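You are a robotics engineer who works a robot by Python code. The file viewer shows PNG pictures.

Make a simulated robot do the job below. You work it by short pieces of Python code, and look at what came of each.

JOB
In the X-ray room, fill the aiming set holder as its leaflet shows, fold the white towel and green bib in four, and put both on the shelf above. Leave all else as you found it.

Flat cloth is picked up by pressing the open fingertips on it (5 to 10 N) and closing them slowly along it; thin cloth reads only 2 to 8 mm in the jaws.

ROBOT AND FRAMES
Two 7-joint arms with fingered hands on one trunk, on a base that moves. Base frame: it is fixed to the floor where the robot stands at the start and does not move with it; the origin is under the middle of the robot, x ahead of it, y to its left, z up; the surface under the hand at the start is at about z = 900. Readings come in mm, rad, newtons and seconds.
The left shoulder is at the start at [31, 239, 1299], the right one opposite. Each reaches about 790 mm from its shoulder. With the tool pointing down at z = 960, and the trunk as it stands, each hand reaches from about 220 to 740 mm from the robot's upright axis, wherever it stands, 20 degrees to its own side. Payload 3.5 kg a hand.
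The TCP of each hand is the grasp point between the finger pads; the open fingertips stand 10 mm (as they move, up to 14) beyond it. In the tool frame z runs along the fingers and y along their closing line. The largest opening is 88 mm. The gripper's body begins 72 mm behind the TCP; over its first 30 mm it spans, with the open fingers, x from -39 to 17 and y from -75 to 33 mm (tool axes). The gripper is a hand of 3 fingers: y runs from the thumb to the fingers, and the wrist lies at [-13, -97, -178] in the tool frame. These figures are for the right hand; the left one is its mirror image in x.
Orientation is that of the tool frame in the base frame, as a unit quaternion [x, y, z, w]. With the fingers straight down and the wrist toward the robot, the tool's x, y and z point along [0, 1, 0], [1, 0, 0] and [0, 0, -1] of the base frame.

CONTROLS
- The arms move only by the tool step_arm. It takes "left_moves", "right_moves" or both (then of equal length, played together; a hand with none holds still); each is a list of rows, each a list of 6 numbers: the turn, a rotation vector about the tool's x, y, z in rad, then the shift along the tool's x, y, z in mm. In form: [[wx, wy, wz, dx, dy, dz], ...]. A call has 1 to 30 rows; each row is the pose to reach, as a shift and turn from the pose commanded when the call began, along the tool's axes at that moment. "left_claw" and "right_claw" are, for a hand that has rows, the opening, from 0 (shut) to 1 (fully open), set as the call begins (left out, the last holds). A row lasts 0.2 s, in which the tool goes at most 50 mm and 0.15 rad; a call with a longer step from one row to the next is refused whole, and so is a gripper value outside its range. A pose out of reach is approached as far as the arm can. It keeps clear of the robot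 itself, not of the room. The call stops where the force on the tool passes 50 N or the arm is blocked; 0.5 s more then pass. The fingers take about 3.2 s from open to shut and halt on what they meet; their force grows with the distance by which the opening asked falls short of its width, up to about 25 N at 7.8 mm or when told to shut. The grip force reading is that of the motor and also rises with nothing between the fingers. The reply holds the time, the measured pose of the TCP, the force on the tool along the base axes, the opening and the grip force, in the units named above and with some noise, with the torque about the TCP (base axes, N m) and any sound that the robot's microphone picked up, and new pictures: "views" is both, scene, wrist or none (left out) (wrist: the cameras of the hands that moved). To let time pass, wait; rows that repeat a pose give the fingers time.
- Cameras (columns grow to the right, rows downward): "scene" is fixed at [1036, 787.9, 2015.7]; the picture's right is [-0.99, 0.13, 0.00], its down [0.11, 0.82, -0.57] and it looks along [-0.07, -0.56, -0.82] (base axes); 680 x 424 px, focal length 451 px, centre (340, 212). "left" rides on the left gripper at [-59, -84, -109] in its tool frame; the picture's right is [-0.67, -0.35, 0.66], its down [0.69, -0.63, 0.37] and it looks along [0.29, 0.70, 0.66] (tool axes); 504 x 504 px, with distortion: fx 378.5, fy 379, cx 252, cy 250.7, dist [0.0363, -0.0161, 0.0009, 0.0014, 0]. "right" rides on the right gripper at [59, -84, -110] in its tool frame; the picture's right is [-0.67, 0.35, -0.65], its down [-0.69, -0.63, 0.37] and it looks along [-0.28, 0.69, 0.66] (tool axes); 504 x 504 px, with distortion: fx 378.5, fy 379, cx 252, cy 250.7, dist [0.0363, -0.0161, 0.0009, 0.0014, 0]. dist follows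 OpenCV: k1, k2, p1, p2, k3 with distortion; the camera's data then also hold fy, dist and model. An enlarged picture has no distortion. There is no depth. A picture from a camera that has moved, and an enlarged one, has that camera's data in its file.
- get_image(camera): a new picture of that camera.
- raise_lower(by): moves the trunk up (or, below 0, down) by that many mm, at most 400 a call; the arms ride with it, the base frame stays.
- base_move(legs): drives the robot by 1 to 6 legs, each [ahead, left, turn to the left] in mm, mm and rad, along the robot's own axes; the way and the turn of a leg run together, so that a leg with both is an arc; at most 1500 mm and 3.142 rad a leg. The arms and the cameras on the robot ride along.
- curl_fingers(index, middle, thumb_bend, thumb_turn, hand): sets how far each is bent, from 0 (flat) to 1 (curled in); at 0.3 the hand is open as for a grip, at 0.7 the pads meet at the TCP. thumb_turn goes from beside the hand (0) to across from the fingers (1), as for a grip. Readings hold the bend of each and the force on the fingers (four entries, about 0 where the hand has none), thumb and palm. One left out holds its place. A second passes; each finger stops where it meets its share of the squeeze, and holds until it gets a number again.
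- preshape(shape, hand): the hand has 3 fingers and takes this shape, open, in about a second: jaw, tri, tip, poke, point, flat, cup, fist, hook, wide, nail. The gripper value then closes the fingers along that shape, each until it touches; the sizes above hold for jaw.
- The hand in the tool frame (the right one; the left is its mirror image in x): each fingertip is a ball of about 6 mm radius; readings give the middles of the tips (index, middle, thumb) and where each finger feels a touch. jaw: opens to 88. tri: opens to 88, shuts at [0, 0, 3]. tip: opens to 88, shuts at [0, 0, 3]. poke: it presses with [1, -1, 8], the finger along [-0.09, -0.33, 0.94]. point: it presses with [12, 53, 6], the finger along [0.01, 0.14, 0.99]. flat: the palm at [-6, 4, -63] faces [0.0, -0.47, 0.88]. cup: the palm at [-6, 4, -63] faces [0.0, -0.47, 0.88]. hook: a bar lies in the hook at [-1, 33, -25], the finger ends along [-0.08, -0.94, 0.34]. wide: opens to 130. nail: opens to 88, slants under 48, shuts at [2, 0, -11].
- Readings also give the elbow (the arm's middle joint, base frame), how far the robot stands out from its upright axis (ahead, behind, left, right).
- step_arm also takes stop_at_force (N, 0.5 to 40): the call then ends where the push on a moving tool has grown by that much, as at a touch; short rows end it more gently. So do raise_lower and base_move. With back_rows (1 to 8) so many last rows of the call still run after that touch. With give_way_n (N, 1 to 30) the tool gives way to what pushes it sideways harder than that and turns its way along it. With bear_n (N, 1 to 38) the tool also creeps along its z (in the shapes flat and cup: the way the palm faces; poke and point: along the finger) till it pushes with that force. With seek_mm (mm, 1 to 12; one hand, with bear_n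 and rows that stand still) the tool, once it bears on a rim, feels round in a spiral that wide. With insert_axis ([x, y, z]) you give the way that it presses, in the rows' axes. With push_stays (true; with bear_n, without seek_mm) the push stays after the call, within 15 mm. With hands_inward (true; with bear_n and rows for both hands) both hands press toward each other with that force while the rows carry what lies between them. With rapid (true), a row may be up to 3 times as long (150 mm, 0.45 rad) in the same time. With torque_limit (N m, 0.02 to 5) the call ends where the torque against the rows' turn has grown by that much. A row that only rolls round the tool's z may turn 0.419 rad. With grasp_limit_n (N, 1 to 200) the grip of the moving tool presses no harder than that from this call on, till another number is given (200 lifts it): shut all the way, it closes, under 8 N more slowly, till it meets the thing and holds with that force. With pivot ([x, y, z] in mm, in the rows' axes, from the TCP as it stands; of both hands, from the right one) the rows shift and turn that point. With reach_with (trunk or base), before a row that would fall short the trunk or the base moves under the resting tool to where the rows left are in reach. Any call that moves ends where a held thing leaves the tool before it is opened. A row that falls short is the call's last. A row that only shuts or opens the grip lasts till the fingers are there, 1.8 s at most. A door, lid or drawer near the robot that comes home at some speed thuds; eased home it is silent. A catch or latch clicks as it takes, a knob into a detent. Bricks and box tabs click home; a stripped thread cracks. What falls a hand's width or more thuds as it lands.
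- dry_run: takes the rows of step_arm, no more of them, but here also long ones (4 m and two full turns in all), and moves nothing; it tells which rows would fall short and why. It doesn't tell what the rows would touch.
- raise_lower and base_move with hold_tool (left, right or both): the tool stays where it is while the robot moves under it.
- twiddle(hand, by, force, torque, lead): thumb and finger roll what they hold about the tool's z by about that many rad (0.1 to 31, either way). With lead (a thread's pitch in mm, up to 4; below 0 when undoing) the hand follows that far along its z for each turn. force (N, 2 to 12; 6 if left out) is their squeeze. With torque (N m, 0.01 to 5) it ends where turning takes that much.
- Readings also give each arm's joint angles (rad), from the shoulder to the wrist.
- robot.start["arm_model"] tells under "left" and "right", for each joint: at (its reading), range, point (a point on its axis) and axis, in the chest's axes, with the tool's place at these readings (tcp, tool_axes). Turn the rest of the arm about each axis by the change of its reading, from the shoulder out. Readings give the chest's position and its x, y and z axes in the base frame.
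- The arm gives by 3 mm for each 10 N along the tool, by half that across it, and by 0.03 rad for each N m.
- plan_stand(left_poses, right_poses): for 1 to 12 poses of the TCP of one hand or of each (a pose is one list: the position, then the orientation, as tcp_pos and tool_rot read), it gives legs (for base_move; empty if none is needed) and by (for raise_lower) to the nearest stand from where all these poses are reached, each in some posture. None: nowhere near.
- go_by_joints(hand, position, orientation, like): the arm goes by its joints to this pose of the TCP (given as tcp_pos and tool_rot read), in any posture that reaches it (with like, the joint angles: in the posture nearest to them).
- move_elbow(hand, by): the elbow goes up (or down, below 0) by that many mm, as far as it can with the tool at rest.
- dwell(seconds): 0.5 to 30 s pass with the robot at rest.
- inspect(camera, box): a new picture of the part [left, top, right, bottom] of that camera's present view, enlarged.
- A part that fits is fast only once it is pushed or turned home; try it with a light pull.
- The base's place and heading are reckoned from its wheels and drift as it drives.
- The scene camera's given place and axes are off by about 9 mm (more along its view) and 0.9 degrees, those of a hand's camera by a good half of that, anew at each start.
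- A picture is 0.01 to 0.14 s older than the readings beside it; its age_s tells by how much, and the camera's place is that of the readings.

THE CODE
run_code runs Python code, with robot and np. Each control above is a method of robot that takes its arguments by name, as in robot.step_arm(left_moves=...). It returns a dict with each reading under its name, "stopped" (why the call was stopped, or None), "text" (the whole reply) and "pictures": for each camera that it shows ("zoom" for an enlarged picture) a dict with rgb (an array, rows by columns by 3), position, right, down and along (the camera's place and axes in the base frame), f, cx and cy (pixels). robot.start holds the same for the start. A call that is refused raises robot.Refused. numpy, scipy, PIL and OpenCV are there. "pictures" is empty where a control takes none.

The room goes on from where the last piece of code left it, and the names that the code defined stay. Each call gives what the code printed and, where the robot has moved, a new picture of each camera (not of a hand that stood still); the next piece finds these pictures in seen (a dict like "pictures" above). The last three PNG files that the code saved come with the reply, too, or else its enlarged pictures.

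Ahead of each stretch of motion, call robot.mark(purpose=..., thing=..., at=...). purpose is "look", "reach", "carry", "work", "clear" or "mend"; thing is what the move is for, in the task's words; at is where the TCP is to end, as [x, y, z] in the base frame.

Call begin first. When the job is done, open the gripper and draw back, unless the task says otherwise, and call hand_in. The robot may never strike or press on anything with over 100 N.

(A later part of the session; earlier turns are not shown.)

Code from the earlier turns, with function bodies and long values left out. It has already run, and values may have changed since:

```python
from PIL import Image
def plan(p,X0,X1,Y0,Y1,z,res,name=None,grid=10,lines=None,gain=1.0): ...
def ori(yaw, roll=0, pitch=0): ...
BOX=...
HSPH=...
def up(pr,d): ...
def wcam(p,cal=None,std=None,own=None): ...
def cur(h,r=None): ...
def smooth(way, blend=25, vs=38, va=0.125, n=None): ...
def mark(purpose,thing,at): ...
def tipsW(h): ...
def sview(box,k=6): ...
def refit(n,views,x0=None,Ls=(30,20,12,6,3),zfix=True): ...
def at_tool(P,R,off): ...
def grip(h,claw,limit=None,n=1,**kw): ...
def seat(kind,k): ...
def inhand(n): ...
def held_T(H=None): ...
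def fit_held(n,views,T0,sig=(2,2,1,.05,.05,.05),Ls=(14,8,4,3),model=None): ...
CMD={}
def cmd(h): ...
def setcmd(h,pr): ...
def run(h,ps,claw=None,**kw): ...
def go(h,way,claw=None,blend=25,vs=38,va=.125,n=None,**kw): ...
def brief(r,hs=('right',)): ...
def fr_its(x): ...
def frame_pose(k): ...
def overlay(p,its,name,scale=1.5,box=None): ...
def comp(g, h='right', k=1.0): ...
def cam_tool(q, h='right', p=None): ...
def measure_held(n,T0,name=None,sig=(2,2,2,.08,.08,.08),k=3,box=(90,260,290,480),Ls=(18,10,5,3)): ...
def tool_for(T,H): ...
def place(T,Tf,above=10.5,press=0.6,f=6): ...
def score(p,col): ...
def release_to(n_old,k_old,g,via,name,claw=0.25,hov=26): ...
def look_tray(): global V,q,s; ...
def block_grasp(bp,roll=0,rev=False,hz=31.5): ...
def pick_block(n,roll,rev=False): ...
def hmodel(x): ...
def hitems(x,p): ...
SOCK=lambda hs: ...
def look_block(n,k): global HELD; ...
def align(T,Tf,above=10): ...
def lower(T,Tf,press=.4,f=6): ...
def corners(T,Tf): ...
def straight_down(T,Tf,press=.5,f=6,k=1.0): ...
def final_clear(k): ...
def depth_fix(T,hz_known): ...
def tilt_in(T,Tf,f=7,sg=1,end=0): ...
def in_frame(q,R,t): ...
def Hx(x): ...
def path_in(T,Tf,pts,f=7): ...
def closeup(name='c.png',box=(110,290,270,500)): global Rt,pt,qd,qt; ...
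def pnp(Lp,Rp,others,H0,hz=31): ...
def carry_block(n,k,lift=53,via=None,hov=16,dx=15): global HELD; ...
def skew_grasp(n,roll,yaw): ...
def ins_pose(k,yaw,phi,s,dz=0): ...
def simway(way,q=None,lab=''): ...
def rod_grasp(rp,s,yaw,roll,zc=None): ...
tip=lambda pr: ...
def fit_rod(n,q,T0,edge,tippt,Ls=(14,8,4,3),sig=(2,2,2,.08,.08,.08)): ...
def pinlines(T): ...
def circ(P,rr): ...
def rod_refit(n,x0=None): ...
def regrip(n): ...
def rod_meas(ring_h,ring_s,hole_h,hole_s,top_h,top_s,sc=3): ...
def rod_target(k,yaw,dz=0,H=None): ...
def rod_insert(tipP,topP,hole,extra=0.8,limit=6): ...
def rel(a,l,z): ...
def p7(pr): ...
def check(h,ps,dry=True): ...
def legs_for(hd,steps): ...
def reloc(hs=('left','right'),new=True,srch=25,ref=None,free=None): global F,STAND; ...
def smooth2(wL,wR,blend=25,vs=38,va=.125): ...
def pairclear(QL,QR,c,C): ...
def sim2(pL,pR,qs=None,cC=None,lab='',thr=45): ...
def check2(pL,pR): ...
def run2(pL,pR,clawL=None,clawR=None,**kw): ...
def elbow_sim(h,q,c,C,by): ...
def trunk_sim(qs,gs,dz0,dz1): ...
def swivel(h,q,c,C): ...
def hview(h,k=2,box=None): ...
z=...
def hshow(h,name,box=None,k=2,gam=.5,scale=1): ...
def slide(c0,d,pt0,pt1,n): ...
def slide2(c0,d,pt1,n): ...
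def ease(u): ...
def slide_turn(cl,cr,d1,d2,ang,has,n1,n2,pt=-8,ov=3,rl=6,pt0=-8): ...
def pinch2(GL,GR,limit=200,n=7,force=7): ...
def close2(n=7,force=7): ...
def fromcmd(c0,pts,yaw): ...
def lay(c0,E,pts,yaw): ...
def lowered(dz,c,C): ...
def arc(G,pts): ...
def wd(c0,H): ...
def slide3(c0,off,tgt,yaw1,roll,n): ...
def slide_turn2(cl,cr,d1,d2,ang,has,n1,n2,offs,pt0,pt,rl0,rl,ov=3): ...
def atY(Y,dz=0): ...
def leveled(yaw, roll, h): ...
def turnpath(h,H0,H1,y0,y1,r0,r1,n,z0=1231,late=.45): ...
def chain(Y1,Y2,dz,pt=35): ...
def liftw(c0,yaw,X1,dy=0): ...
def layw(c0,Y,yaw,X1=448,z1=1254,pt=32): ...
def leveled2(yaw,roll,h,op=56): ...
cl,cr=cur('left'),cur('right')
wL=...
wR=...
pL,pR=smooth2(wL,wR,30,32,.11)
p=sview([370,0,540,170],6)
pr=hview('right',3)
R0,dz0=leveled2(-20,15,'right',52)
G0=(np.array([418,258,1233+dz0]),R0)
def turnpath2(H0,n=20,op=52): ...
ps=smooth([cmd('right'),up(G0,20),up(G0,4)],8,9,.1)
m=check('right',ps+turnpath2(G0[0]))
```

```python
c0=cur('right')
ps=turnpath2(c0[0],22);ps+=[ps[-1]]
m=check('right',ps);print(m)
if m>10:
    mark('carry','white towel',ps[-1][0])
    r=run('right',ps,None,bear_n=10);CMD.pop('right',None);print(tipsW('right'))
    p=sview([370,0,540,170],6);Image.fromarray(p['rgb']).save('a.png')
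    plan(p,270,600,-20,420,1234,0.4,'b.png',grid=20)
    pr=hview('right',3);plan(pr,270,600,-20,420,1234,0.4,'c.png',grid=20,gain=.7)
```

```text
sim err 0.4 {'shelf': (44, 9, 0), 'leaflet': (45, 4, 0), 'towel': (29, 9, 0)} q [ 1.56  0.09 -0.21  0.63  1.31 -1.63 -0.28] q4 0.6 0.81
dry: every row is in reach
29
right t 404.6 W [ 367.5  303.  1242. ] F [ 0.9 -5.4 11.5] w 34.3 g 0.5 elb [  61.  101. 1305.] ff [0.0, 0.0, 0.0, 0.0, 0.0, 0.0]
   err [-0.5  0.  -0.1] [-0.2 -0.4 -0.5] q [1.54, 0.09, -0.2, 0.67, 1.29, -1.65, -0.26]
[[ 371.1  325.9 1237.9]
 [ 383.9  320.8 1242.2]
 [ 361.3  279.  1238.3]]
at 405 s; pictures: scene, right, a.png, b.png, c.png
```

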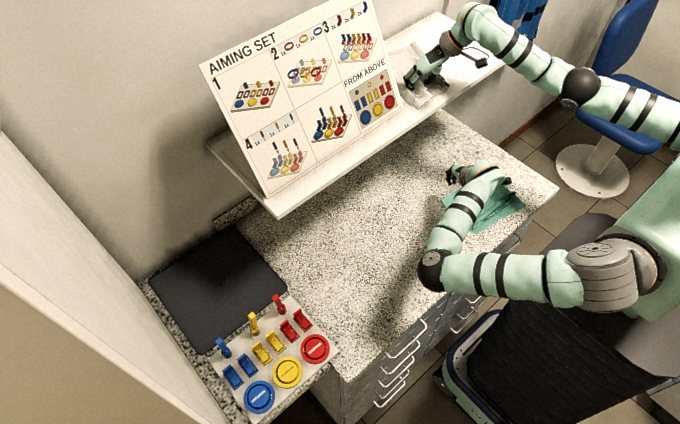

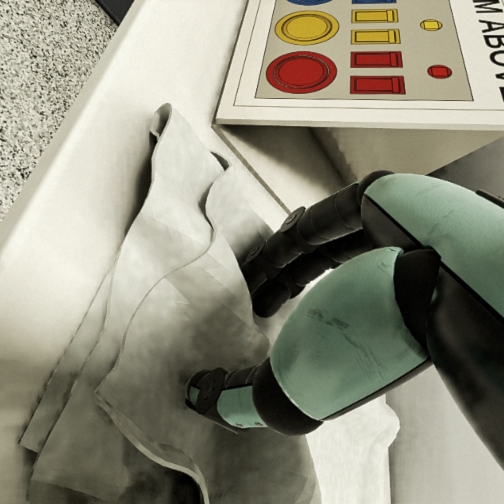

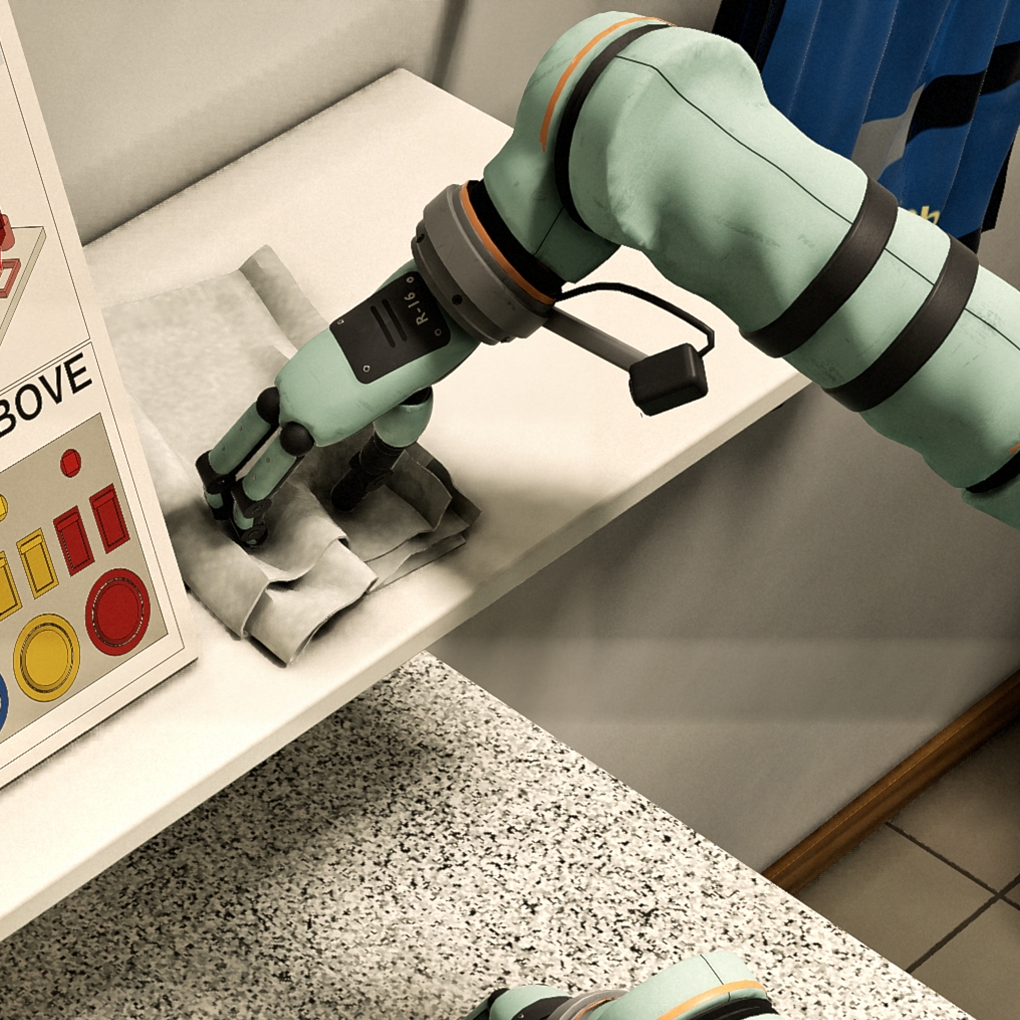

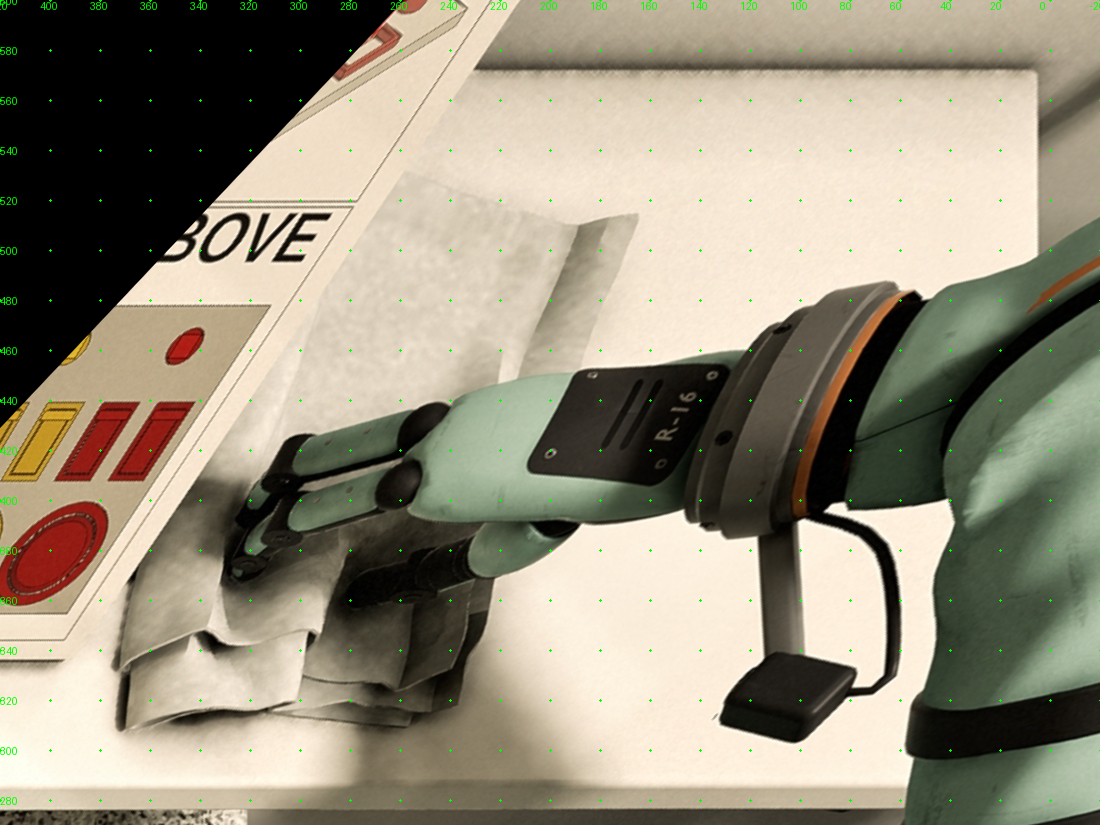

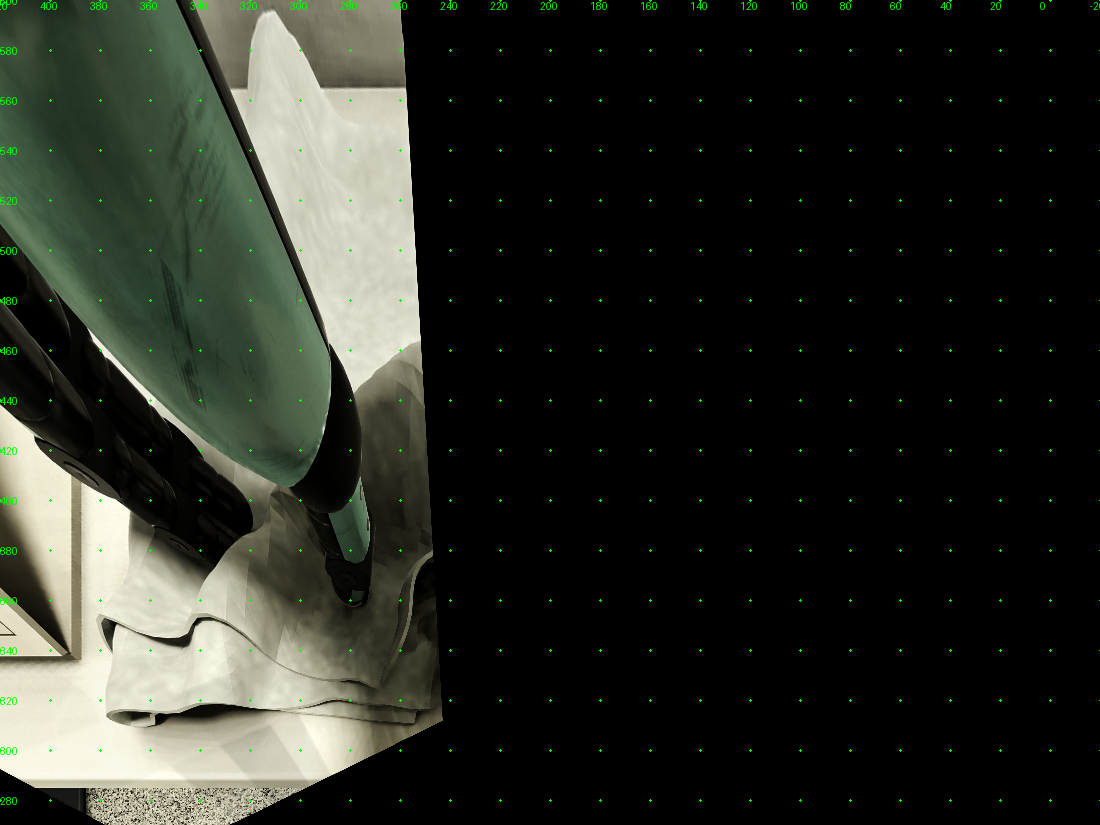

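```python
BOX['towel']=([305,165,1229],[550,378,1250])
c0=cur('right')
ps=[up(c0,dz) for dz in (1,2.5,4)]
H=(np.array([452,235,1283.]),ori(22,0,16))
ps+=smooth([ps[-1],up(c0,42),H],20,20,.11)
m=check('right',ps);print(len(ps),m)
if m>10:
    mark('mend','white towel',H[0])
    r=run('right',ps,54/88)
    p=sview([370,0,540,170],6);Image.fromarray(p['rgb']).save('a.png')
    plan(p,270,600,-20,420,1234,0.4,'b.png',grid=20)
    pr=hview('right',3);plan(pr,270,600,-20,420,1234,0.4,'c.png',grid=20,gain=.7)
```

```text
sim err 0.3 {'shelf': (45, 9, 0), 'leaflet': (55, 5, 0), 'towel': (26, 9, 0)} q [ 1.66  0.18 -0.26  0.41  0.96 -1.19  0.3 ] q4 0.41 0.65
dry: every row is in reach
14 26
right t 408.0 W [ 456.2  236.5 1276.5] F [ 1.3 -1.   1.2] w 53.7 g 0.1 elb [  64.   86. 1342.] ff [0.0, 0.0, 0.0, 0.1, 0.1, 0.0]
   err [ 4.2  1.5 -6.5] [0.2 0.3 0.2] q [1.64, 0.18, -0.24, 0.43, 0.95, -1.2, 0.31]
at 408 s; pictures: scene, right, a.png, b.png, c.png
```

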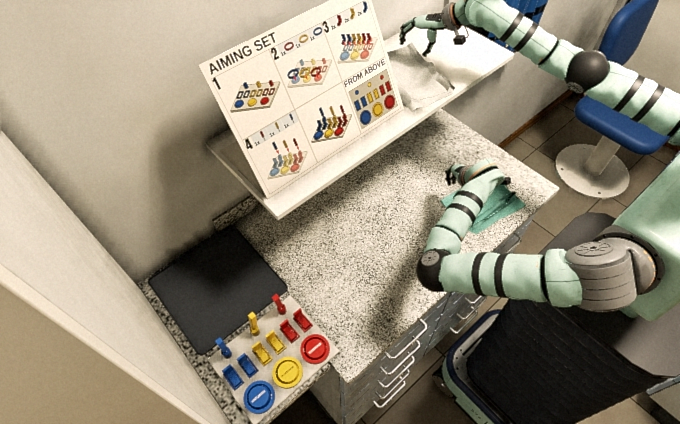

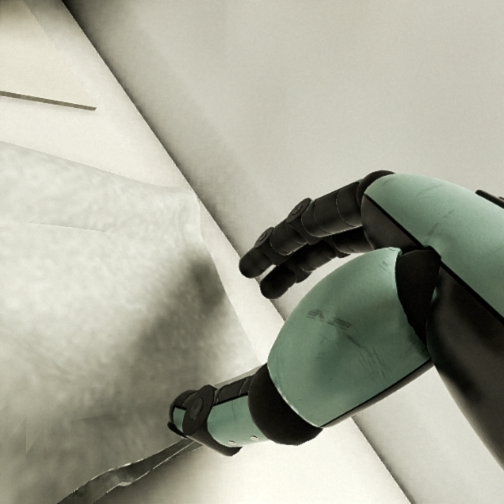

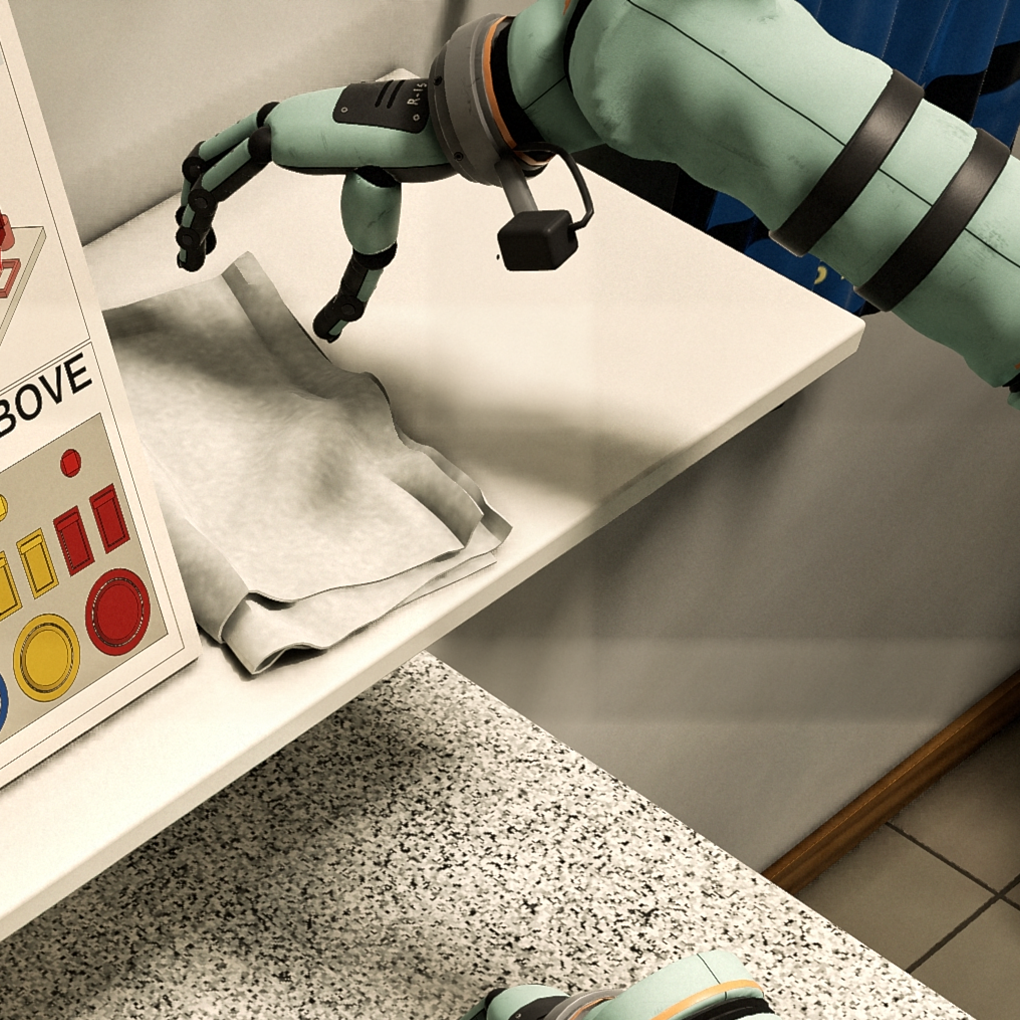

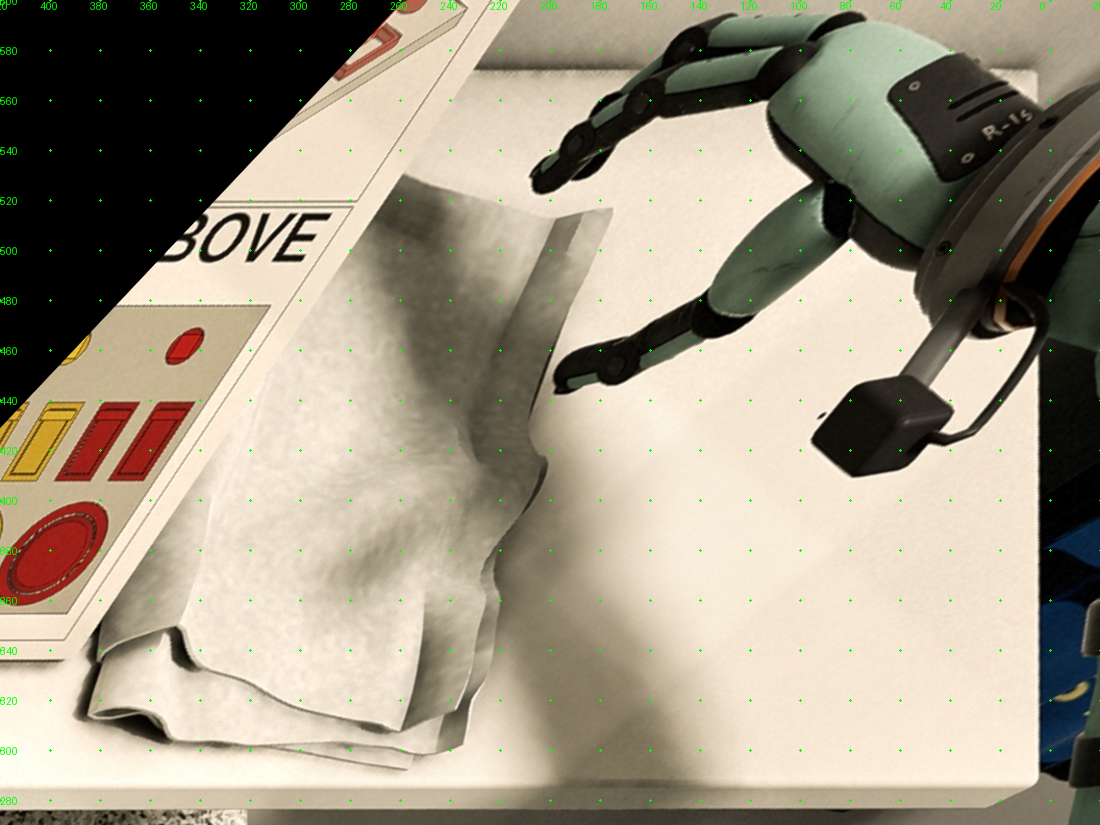

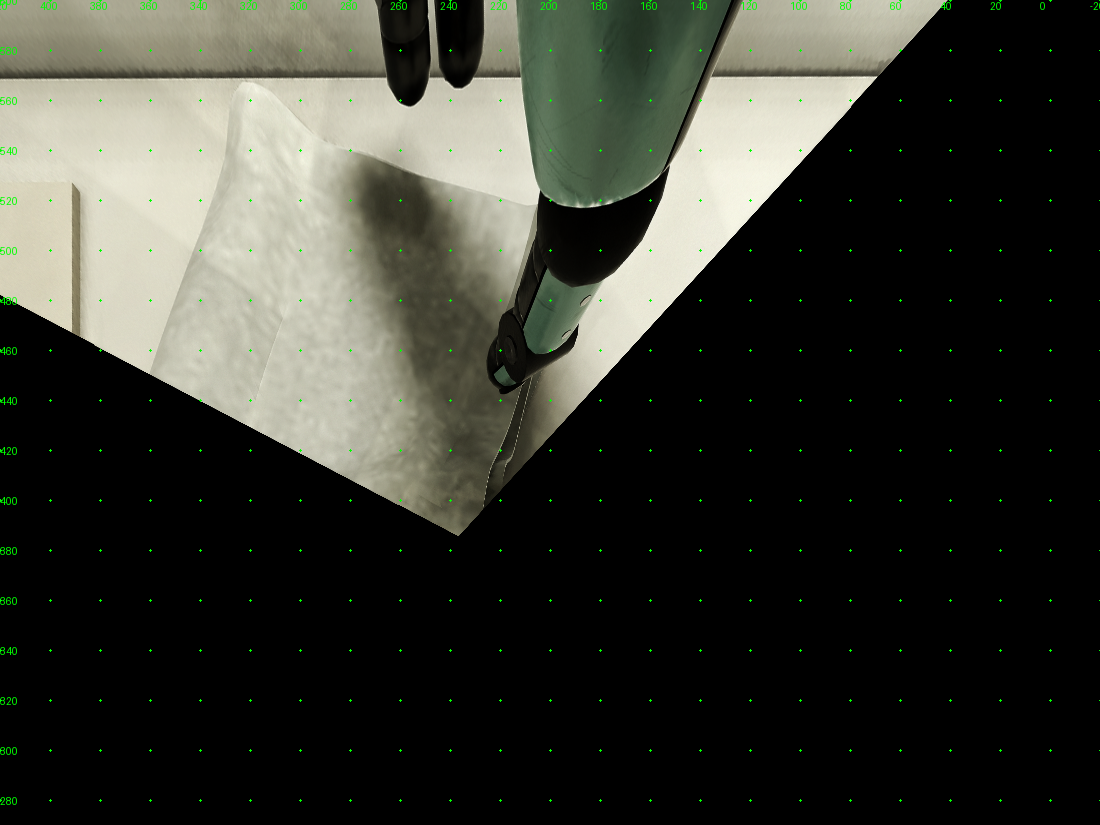

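```python
CMD.pop('right',None)
oT=np.array([0,-13,2.5])
def stroke(P0,P1,y0,y1,pt,n=8,zc=1238.8):
    return [at_tool(np.r_[np.array(P0)+(np.array(P1)-P0)*ease(k/n),zc],ori(y0+(y1-y0)*ease(k/n),0,pt),oT) for k in range(n+1)]
for P0,P1,pt in (((470,268),(479,306),38),((476,270),(484,310),38),((465,275),(473,311),36),((476,270),(484,310),41)):
    st=stroke(np.array(P0,float),P1,12,26,pt)
    ps=smooth([cur('right'),up(st[0],22),up(st[0],4)],10,10,.08)
    print(P0,P1,pt,len(ps),check('right',ps+st))
```

```text
sim err 0.3 {'towel': (1, 9, 17), 'shelf': (20, 9, 17)} q [ 1.54  0.09 -0.47  0.41  0.87 -0.51  0.16] q4 0.41 0.79
dry: every row is in reach
(470, 268) (479, 306) 38 9 1
sim err 3.2 {'towel': (1, 9, 17), 'shelf': (20, 9, 17)} q [ 1.63  0.04 -0.43  0.19  1.01 -0.42 -0.07] q4 0.19 0.72
dry: every row is in reach
(476, 270) (484, 310) 38 9 1
sim err 0.4 {'towel': (3, 9, 16), 'shelf': (22, 9, 16)} q [ 1.54  0.08 -0.45  0.42  0.84 -0.58  0.2 ] q4 0.42 0.78
dry: every row is in reach
(465, 275) (473, 311) 36 8 3
sim err 0.3 {'towel': (-2, 9, 9), 'shelf': (17, 9, 9)} q [ 1.55  0.08 -0.53  0.36  0.91 -0.4   0.11] q4 0.36 0.78
dry: every row is in reach
(476, 270) (484, 310) 41 9 -2
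at 408 s; pictures: scene
```

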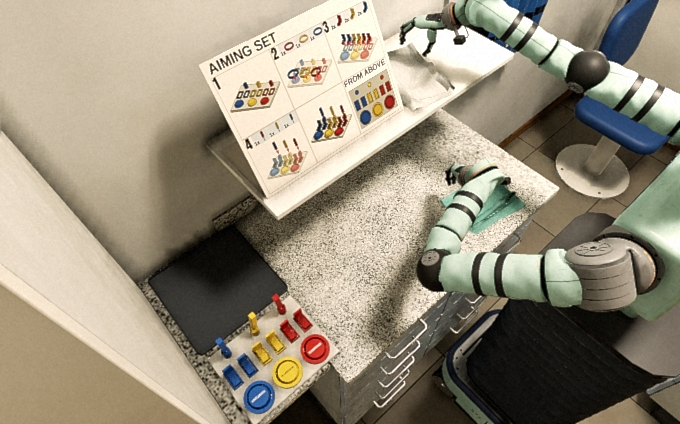

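```python
print(HSPH[9])
def stroke(P0,P1,y0,y1,pt,rl=12,n=8,zc=1238.8):
    return [at_tool(np.r_[np.array(P0)+(np.array(P1)-P0)*ease(k/n),zc],ori(y0+(y1-y0)*ease(k/n),rl,pt),oT) for k in range(n+1)]
st=stroke(np.array([469.,270]),(478,307),10,25,37)
ps=smooth([cur('right'),up(st[0],22),up(st[0],3)],10,10,.08)
m=check('right',ps+st);print(len(ps),m)
if m>5:
    mark('mend','white towel',st[-1][0])
    r=run('right',ps,16/88);print(tipsW('right'))
    r=robot.step_arm(right_moves=z*5,bear_n=6,push_stays=True);brief(r,('right',));CMD.pop('right',None);print(tipsW('right'))
```

```text
[  0. -38. -50.  14.]
sim err 0.4 {'towel': (1, 9, 10), 'shelf': (20, 9, 10)} q [ 1.57  0.07 -0.36  0.3   1.03 -0.5   0.09] q4 0.3 0.81
dry: every row is in reach
10 1
at 408 s; pictures: scene
```

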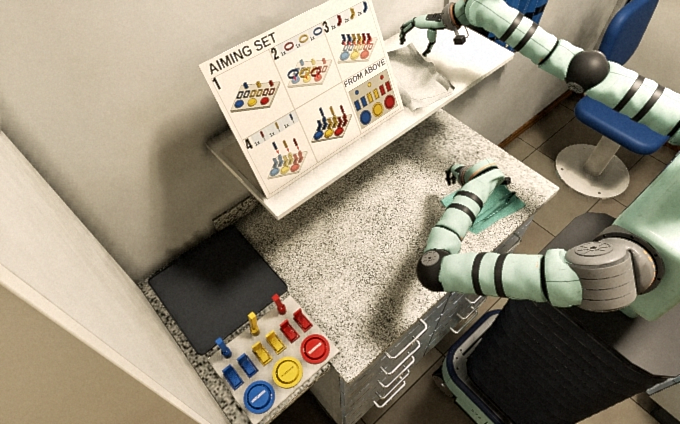

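```python
st=stroke(np.array([469.,270]),(478,307),10,25,37,5)
ps=smooth([cur('right'),up(st[0],22),up(st[0],3)],10,10,.08)
m=check('right',ps+st);print(len(ps),m)
if m>=0:
    mark('mend','white towel',st[-1][0])
    r=run('right',ps,16/88);print(tipsW('right'))
    r=robot.step_arm(right_moves=z*5,bear_n=6,push_stays=True);brief(r,('right',));CMD.pop('right',None);print(tipsW('right'))
```

```text
sim err 0.3 {'towel': (2, 9, 17), 'shelf': (21, 9, 17)} q [ 1.56  0.08 -0.43  0.36  0.91 -0.52  0.17] q4 0.36 0.79
dry: every row is in reach
9 2
right t 410.1 W [ 476.2  270.5 1251.1] F [ 1.9 -1.5  0. ] w 15.6 g 0.1 elb [  60.   77. 1250.] ff [0.0, 0.0, 0.0, 0.0, 0.1, 0.0]
   err [-1.7 -0.2 -0.5] [-0.2  0.1  0.1] q [1.36, 0.13, -0.4, 0.83, 0.35, -0.9, 0.88]
[[ 488.1  277.1 1257.1]
 [ 491.7  263.7 1255.3]
 [ 465.9  269.5 1241.7]]
right t 411.6 W [ 479.3  272.1 1248.1] F [ 0.1 -1.7  5.1] w 15.0 g 0.0 elb [  60.   81. 1255.] ff [0.0, 0.1, 0.1, 0.0, 0.1, 0.0]
[[ 491.2  278.7 1254.1]
 [ 494.8  265.3 1252.4]
 [ 471.1  271.8 1239.9]]
at 412 s; pictures: scene, right
```

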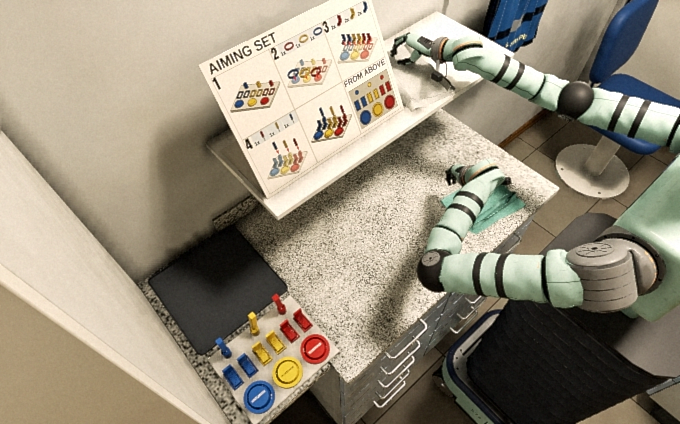

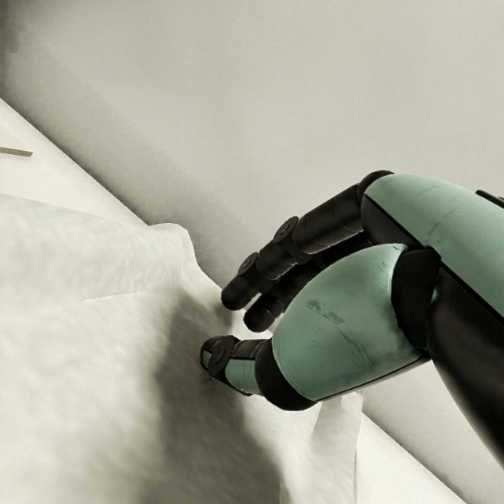

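```python
c0=cur('right');f=c0[0]+c0[1]@oT
st=stroke(f[:2],f[:2]+[5,36],10,25,37,5,8,f[2])[1:]
print(check('right',st))
r=run('right',st,None,bear_n=7);CMD.pop('right',None);print(tipsW('right'))
p=sview([370,0,540,170],6);Image.fromarray(p['rgb']).save('a.png')
plan(p,270,600,-20,420,1234,0.4,'b.png',grid=20)
hshow('right','c.png',[0,0,504,504],2,.7)
```

```text
sim err 0.2 {'shelf': (20, 9, 0), 'towel': (1, 9, 0)} q [ 1.54  0.08 -0.41  0.38  0.88 -0.53  0.18] q4 0.38 0.73
dry: every row is in reach
1
right t 413.7 W [ 483.2  307.9 1251.6] F [ 1.6 -2.1  6.9] w 17.2 g 0.1 elb [  61.   99. 1292.] ff [0.0, 0.0, 0.1, 0.0, 0.0, 0.0]
   err [-0.6 -2.5  3.5] [-0.1 -0.   0.1] q [1.51, 0.1, -0.41, 0.48, 0.83, -0.59, 0.27]
[[ 493.   317.3 1257.7]
 [ 500.   305.3 1255.9]
 [ 471.7  304.5 1239. ]]
at 414 s; pictures: scene, right, a.png, b.png, c.png
```

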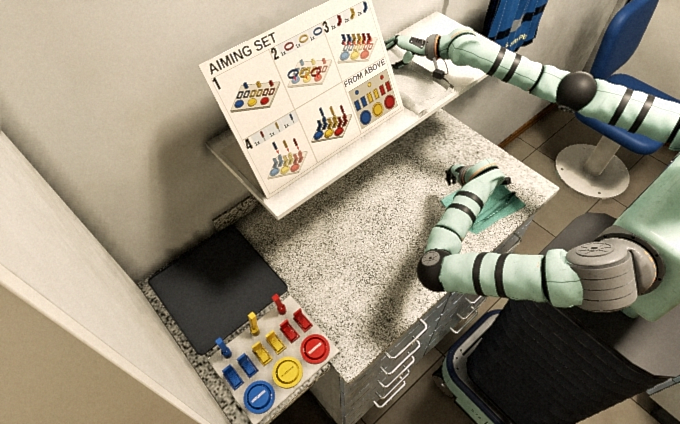

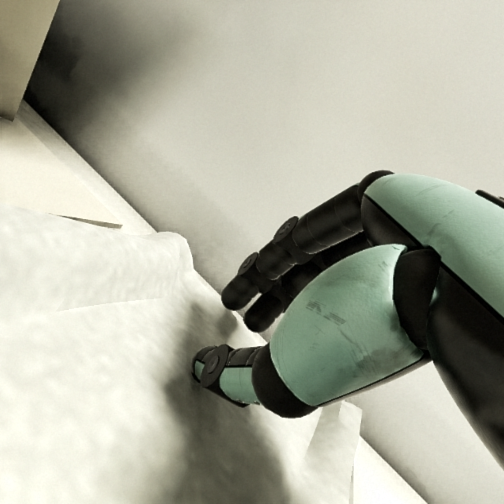

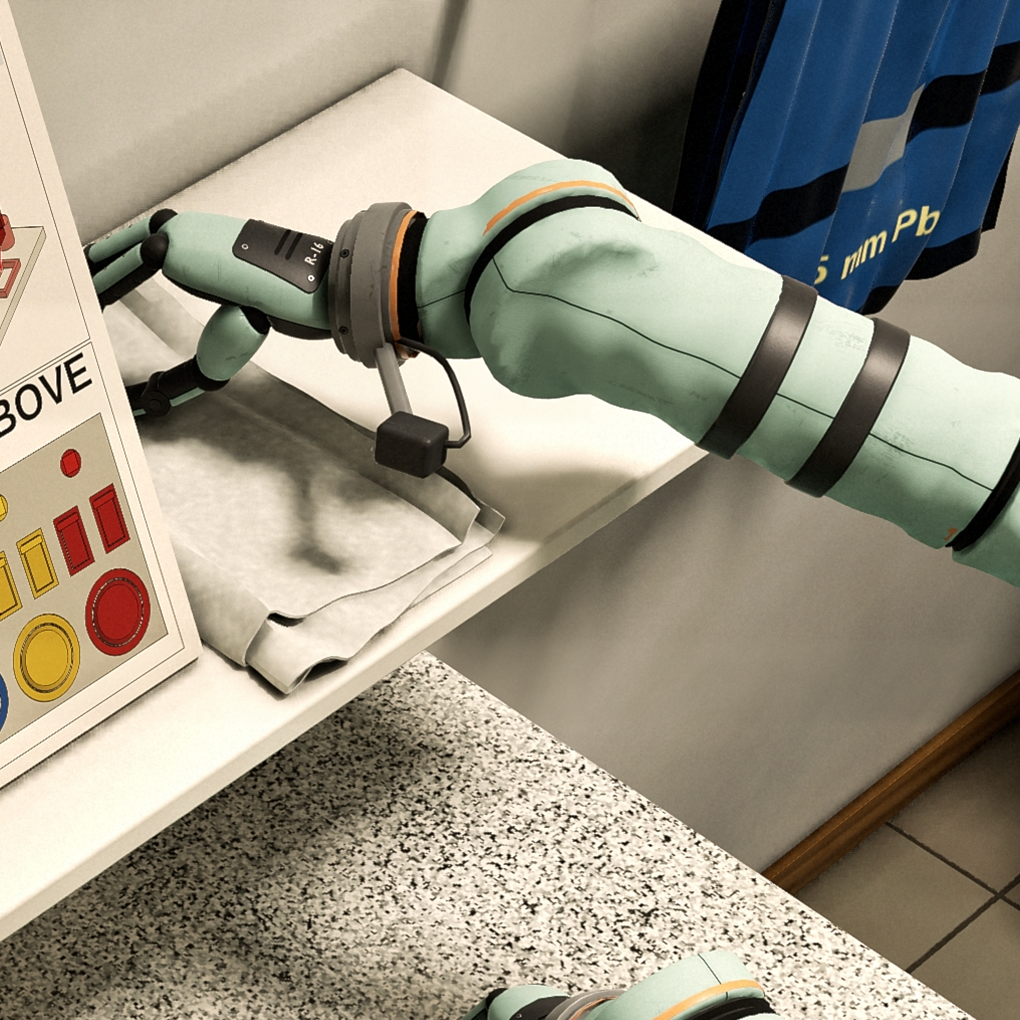

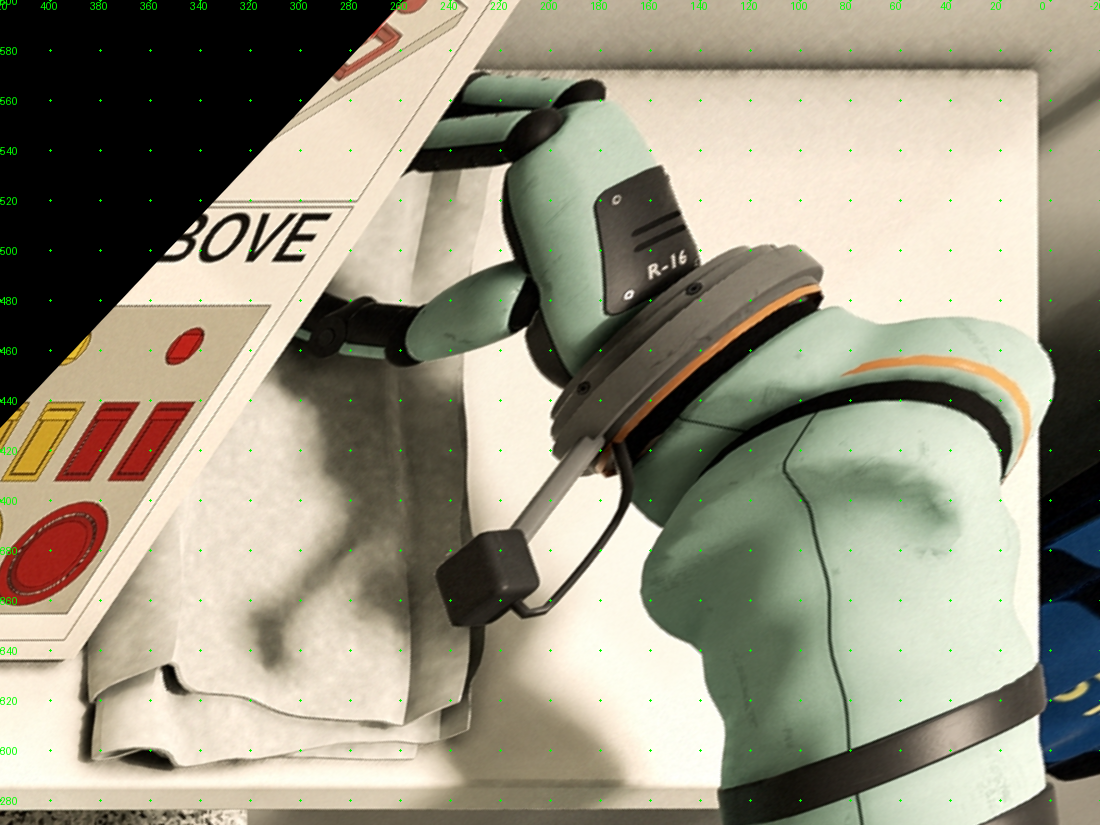

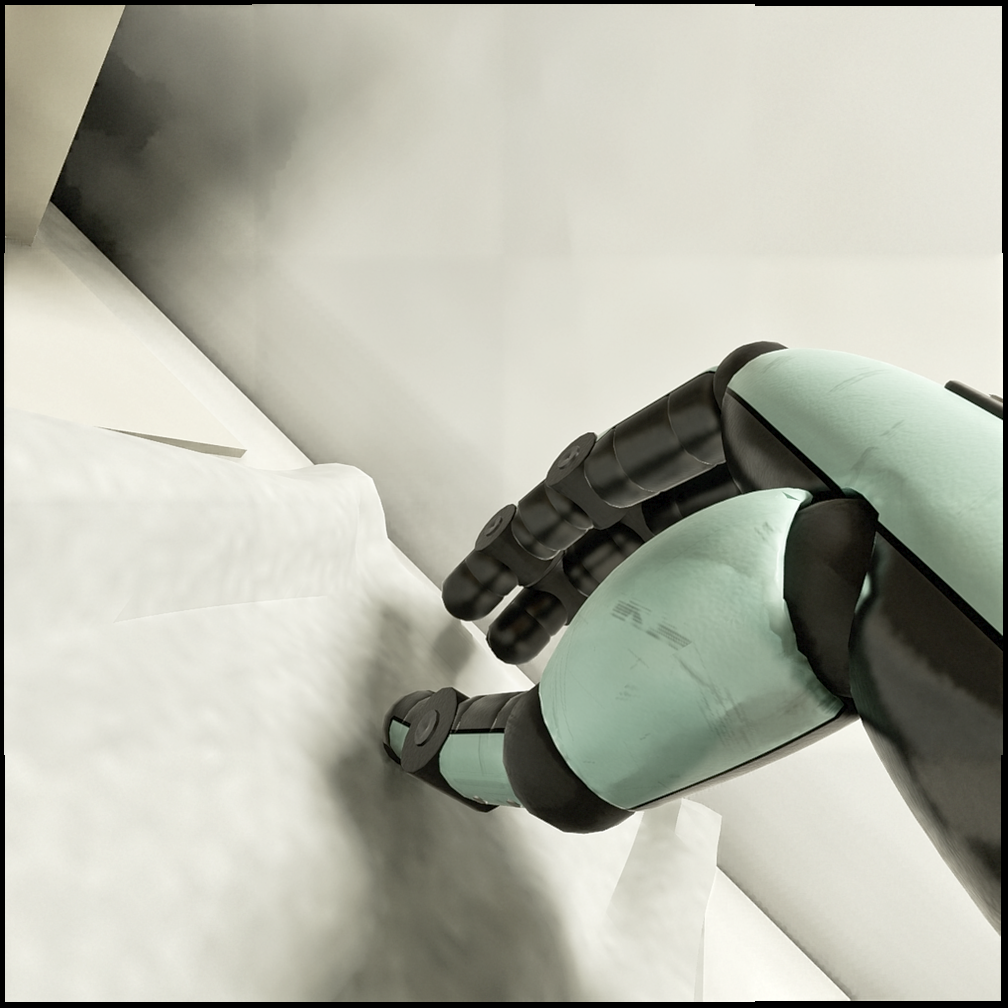

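```python
BOX['towel']=([295,235,1229],[550,388,1250])
CMD.pop('right',None)
cl,cr=cmd('left'),cur('right')
HL=(np.array([183,282,945.]),ori(-24));HR=(np.array([157,127,945.]),ori(4))
wR=[cr,(cr[0]+[-10,-3,42],ori(24,5,35)),(np.array([340,225,1308.]),ori(16,3,33)),(np.array([215,150,1285.]),ori(8,0,27)),(np.array([185,122,1130.]),ori(5,0,12)),(np.array([162,124,1000.]),ori(4,0,2)),HR]
pR=smooth(wR,30,34,.11);n=len(pR)
pL=[cl]*(n-6)+smooth([cl,HL],0,34,.11,6)
m=check2(pL,pR);print(n,m)
```

```text
left err 0.2 {} margins [2.01 0.94 1.44 0.65 1.94 1.35 1.56] elbow [  -2.  602. 1133.]
 right err 0.3 {'shelf': (35, 9, 0), 'towel': (16, 9, 0)} margins [1.44 0.5  1.99 0.31 1.7  0.43 1.54] elbow [-134.  -85. 1037.]
 pair 33
dry: ['every row is in reach']
22 16
at 414 s; pictures: scene
```

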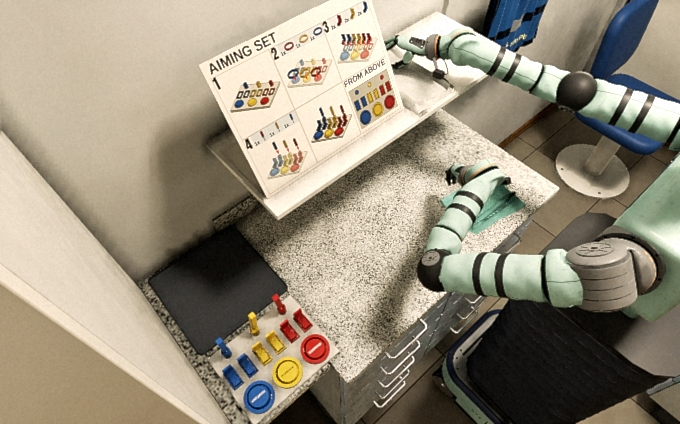

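```python
mark('reach','green bib',HR[0])
r=run2(pL,pR)
pics=reloc(new=False)
plan(wcam(pics[0]),60,260,80,360,904,0.28,'a.png',grid=10)
plan(wcam(pics[1]),60,260,80,360,904,0.28,'b.png',grid=10)
print(cur('left')[0],cur('right')[0])
p=sview([370,0,540,170],6);Image.fromarray(p['rgb']).save('c.png')
```

```text
left t 419.5 W [183.8 283.3 942.8] F [ 0.   0.7 -0.4] w 30.1 g 0.2 elb [  -2.  605. 1135.] ff [0.1, 0.0, 0.0, 0.0, 0.0, 0.0]
right t 419.5 W [157.2 129.4 941.2] F [-0.4  0.4  1.1] w 15.3 g 0.1 elb [-143.  -73. 1028.] ff [0.1, 0.1, 0.0, 0.0, 0.1, 0.0]
   left err [ 0.8  1.3 -2.2] [-0.2  0.1 -0.2] q [0.87, 0.56, -1.14, 1.79, 0.87, -1.4, 1.38]
   right err [ 0.2  2.4 -3.8] [ 0.3  0.1 -0. ] q [0.3, 0.4, -0.54, 2.02, 0.68, -1.78, 1.21]
matches [35, 1]
stand [ 0.4 -2.2] -0.36 -> [-1.4 -2.9] -0.2 med 0.05 [[-0.1, -0.0, -0.1]]
matches [34, 1]
stand [-1.4 -2.9] -0.2 -> [-1.6 -2.9] -0.17 med 0.05 [[-0.1, -0.1, -0.1]]
(array([-270.5,  266. ]), np.float64(-0.35614568703676447))
[183.3 282.2 942.8] [157.2 128.2 941.2]
at 420 s; pictures: scene, right, left, a.png, b.png, c.png
```

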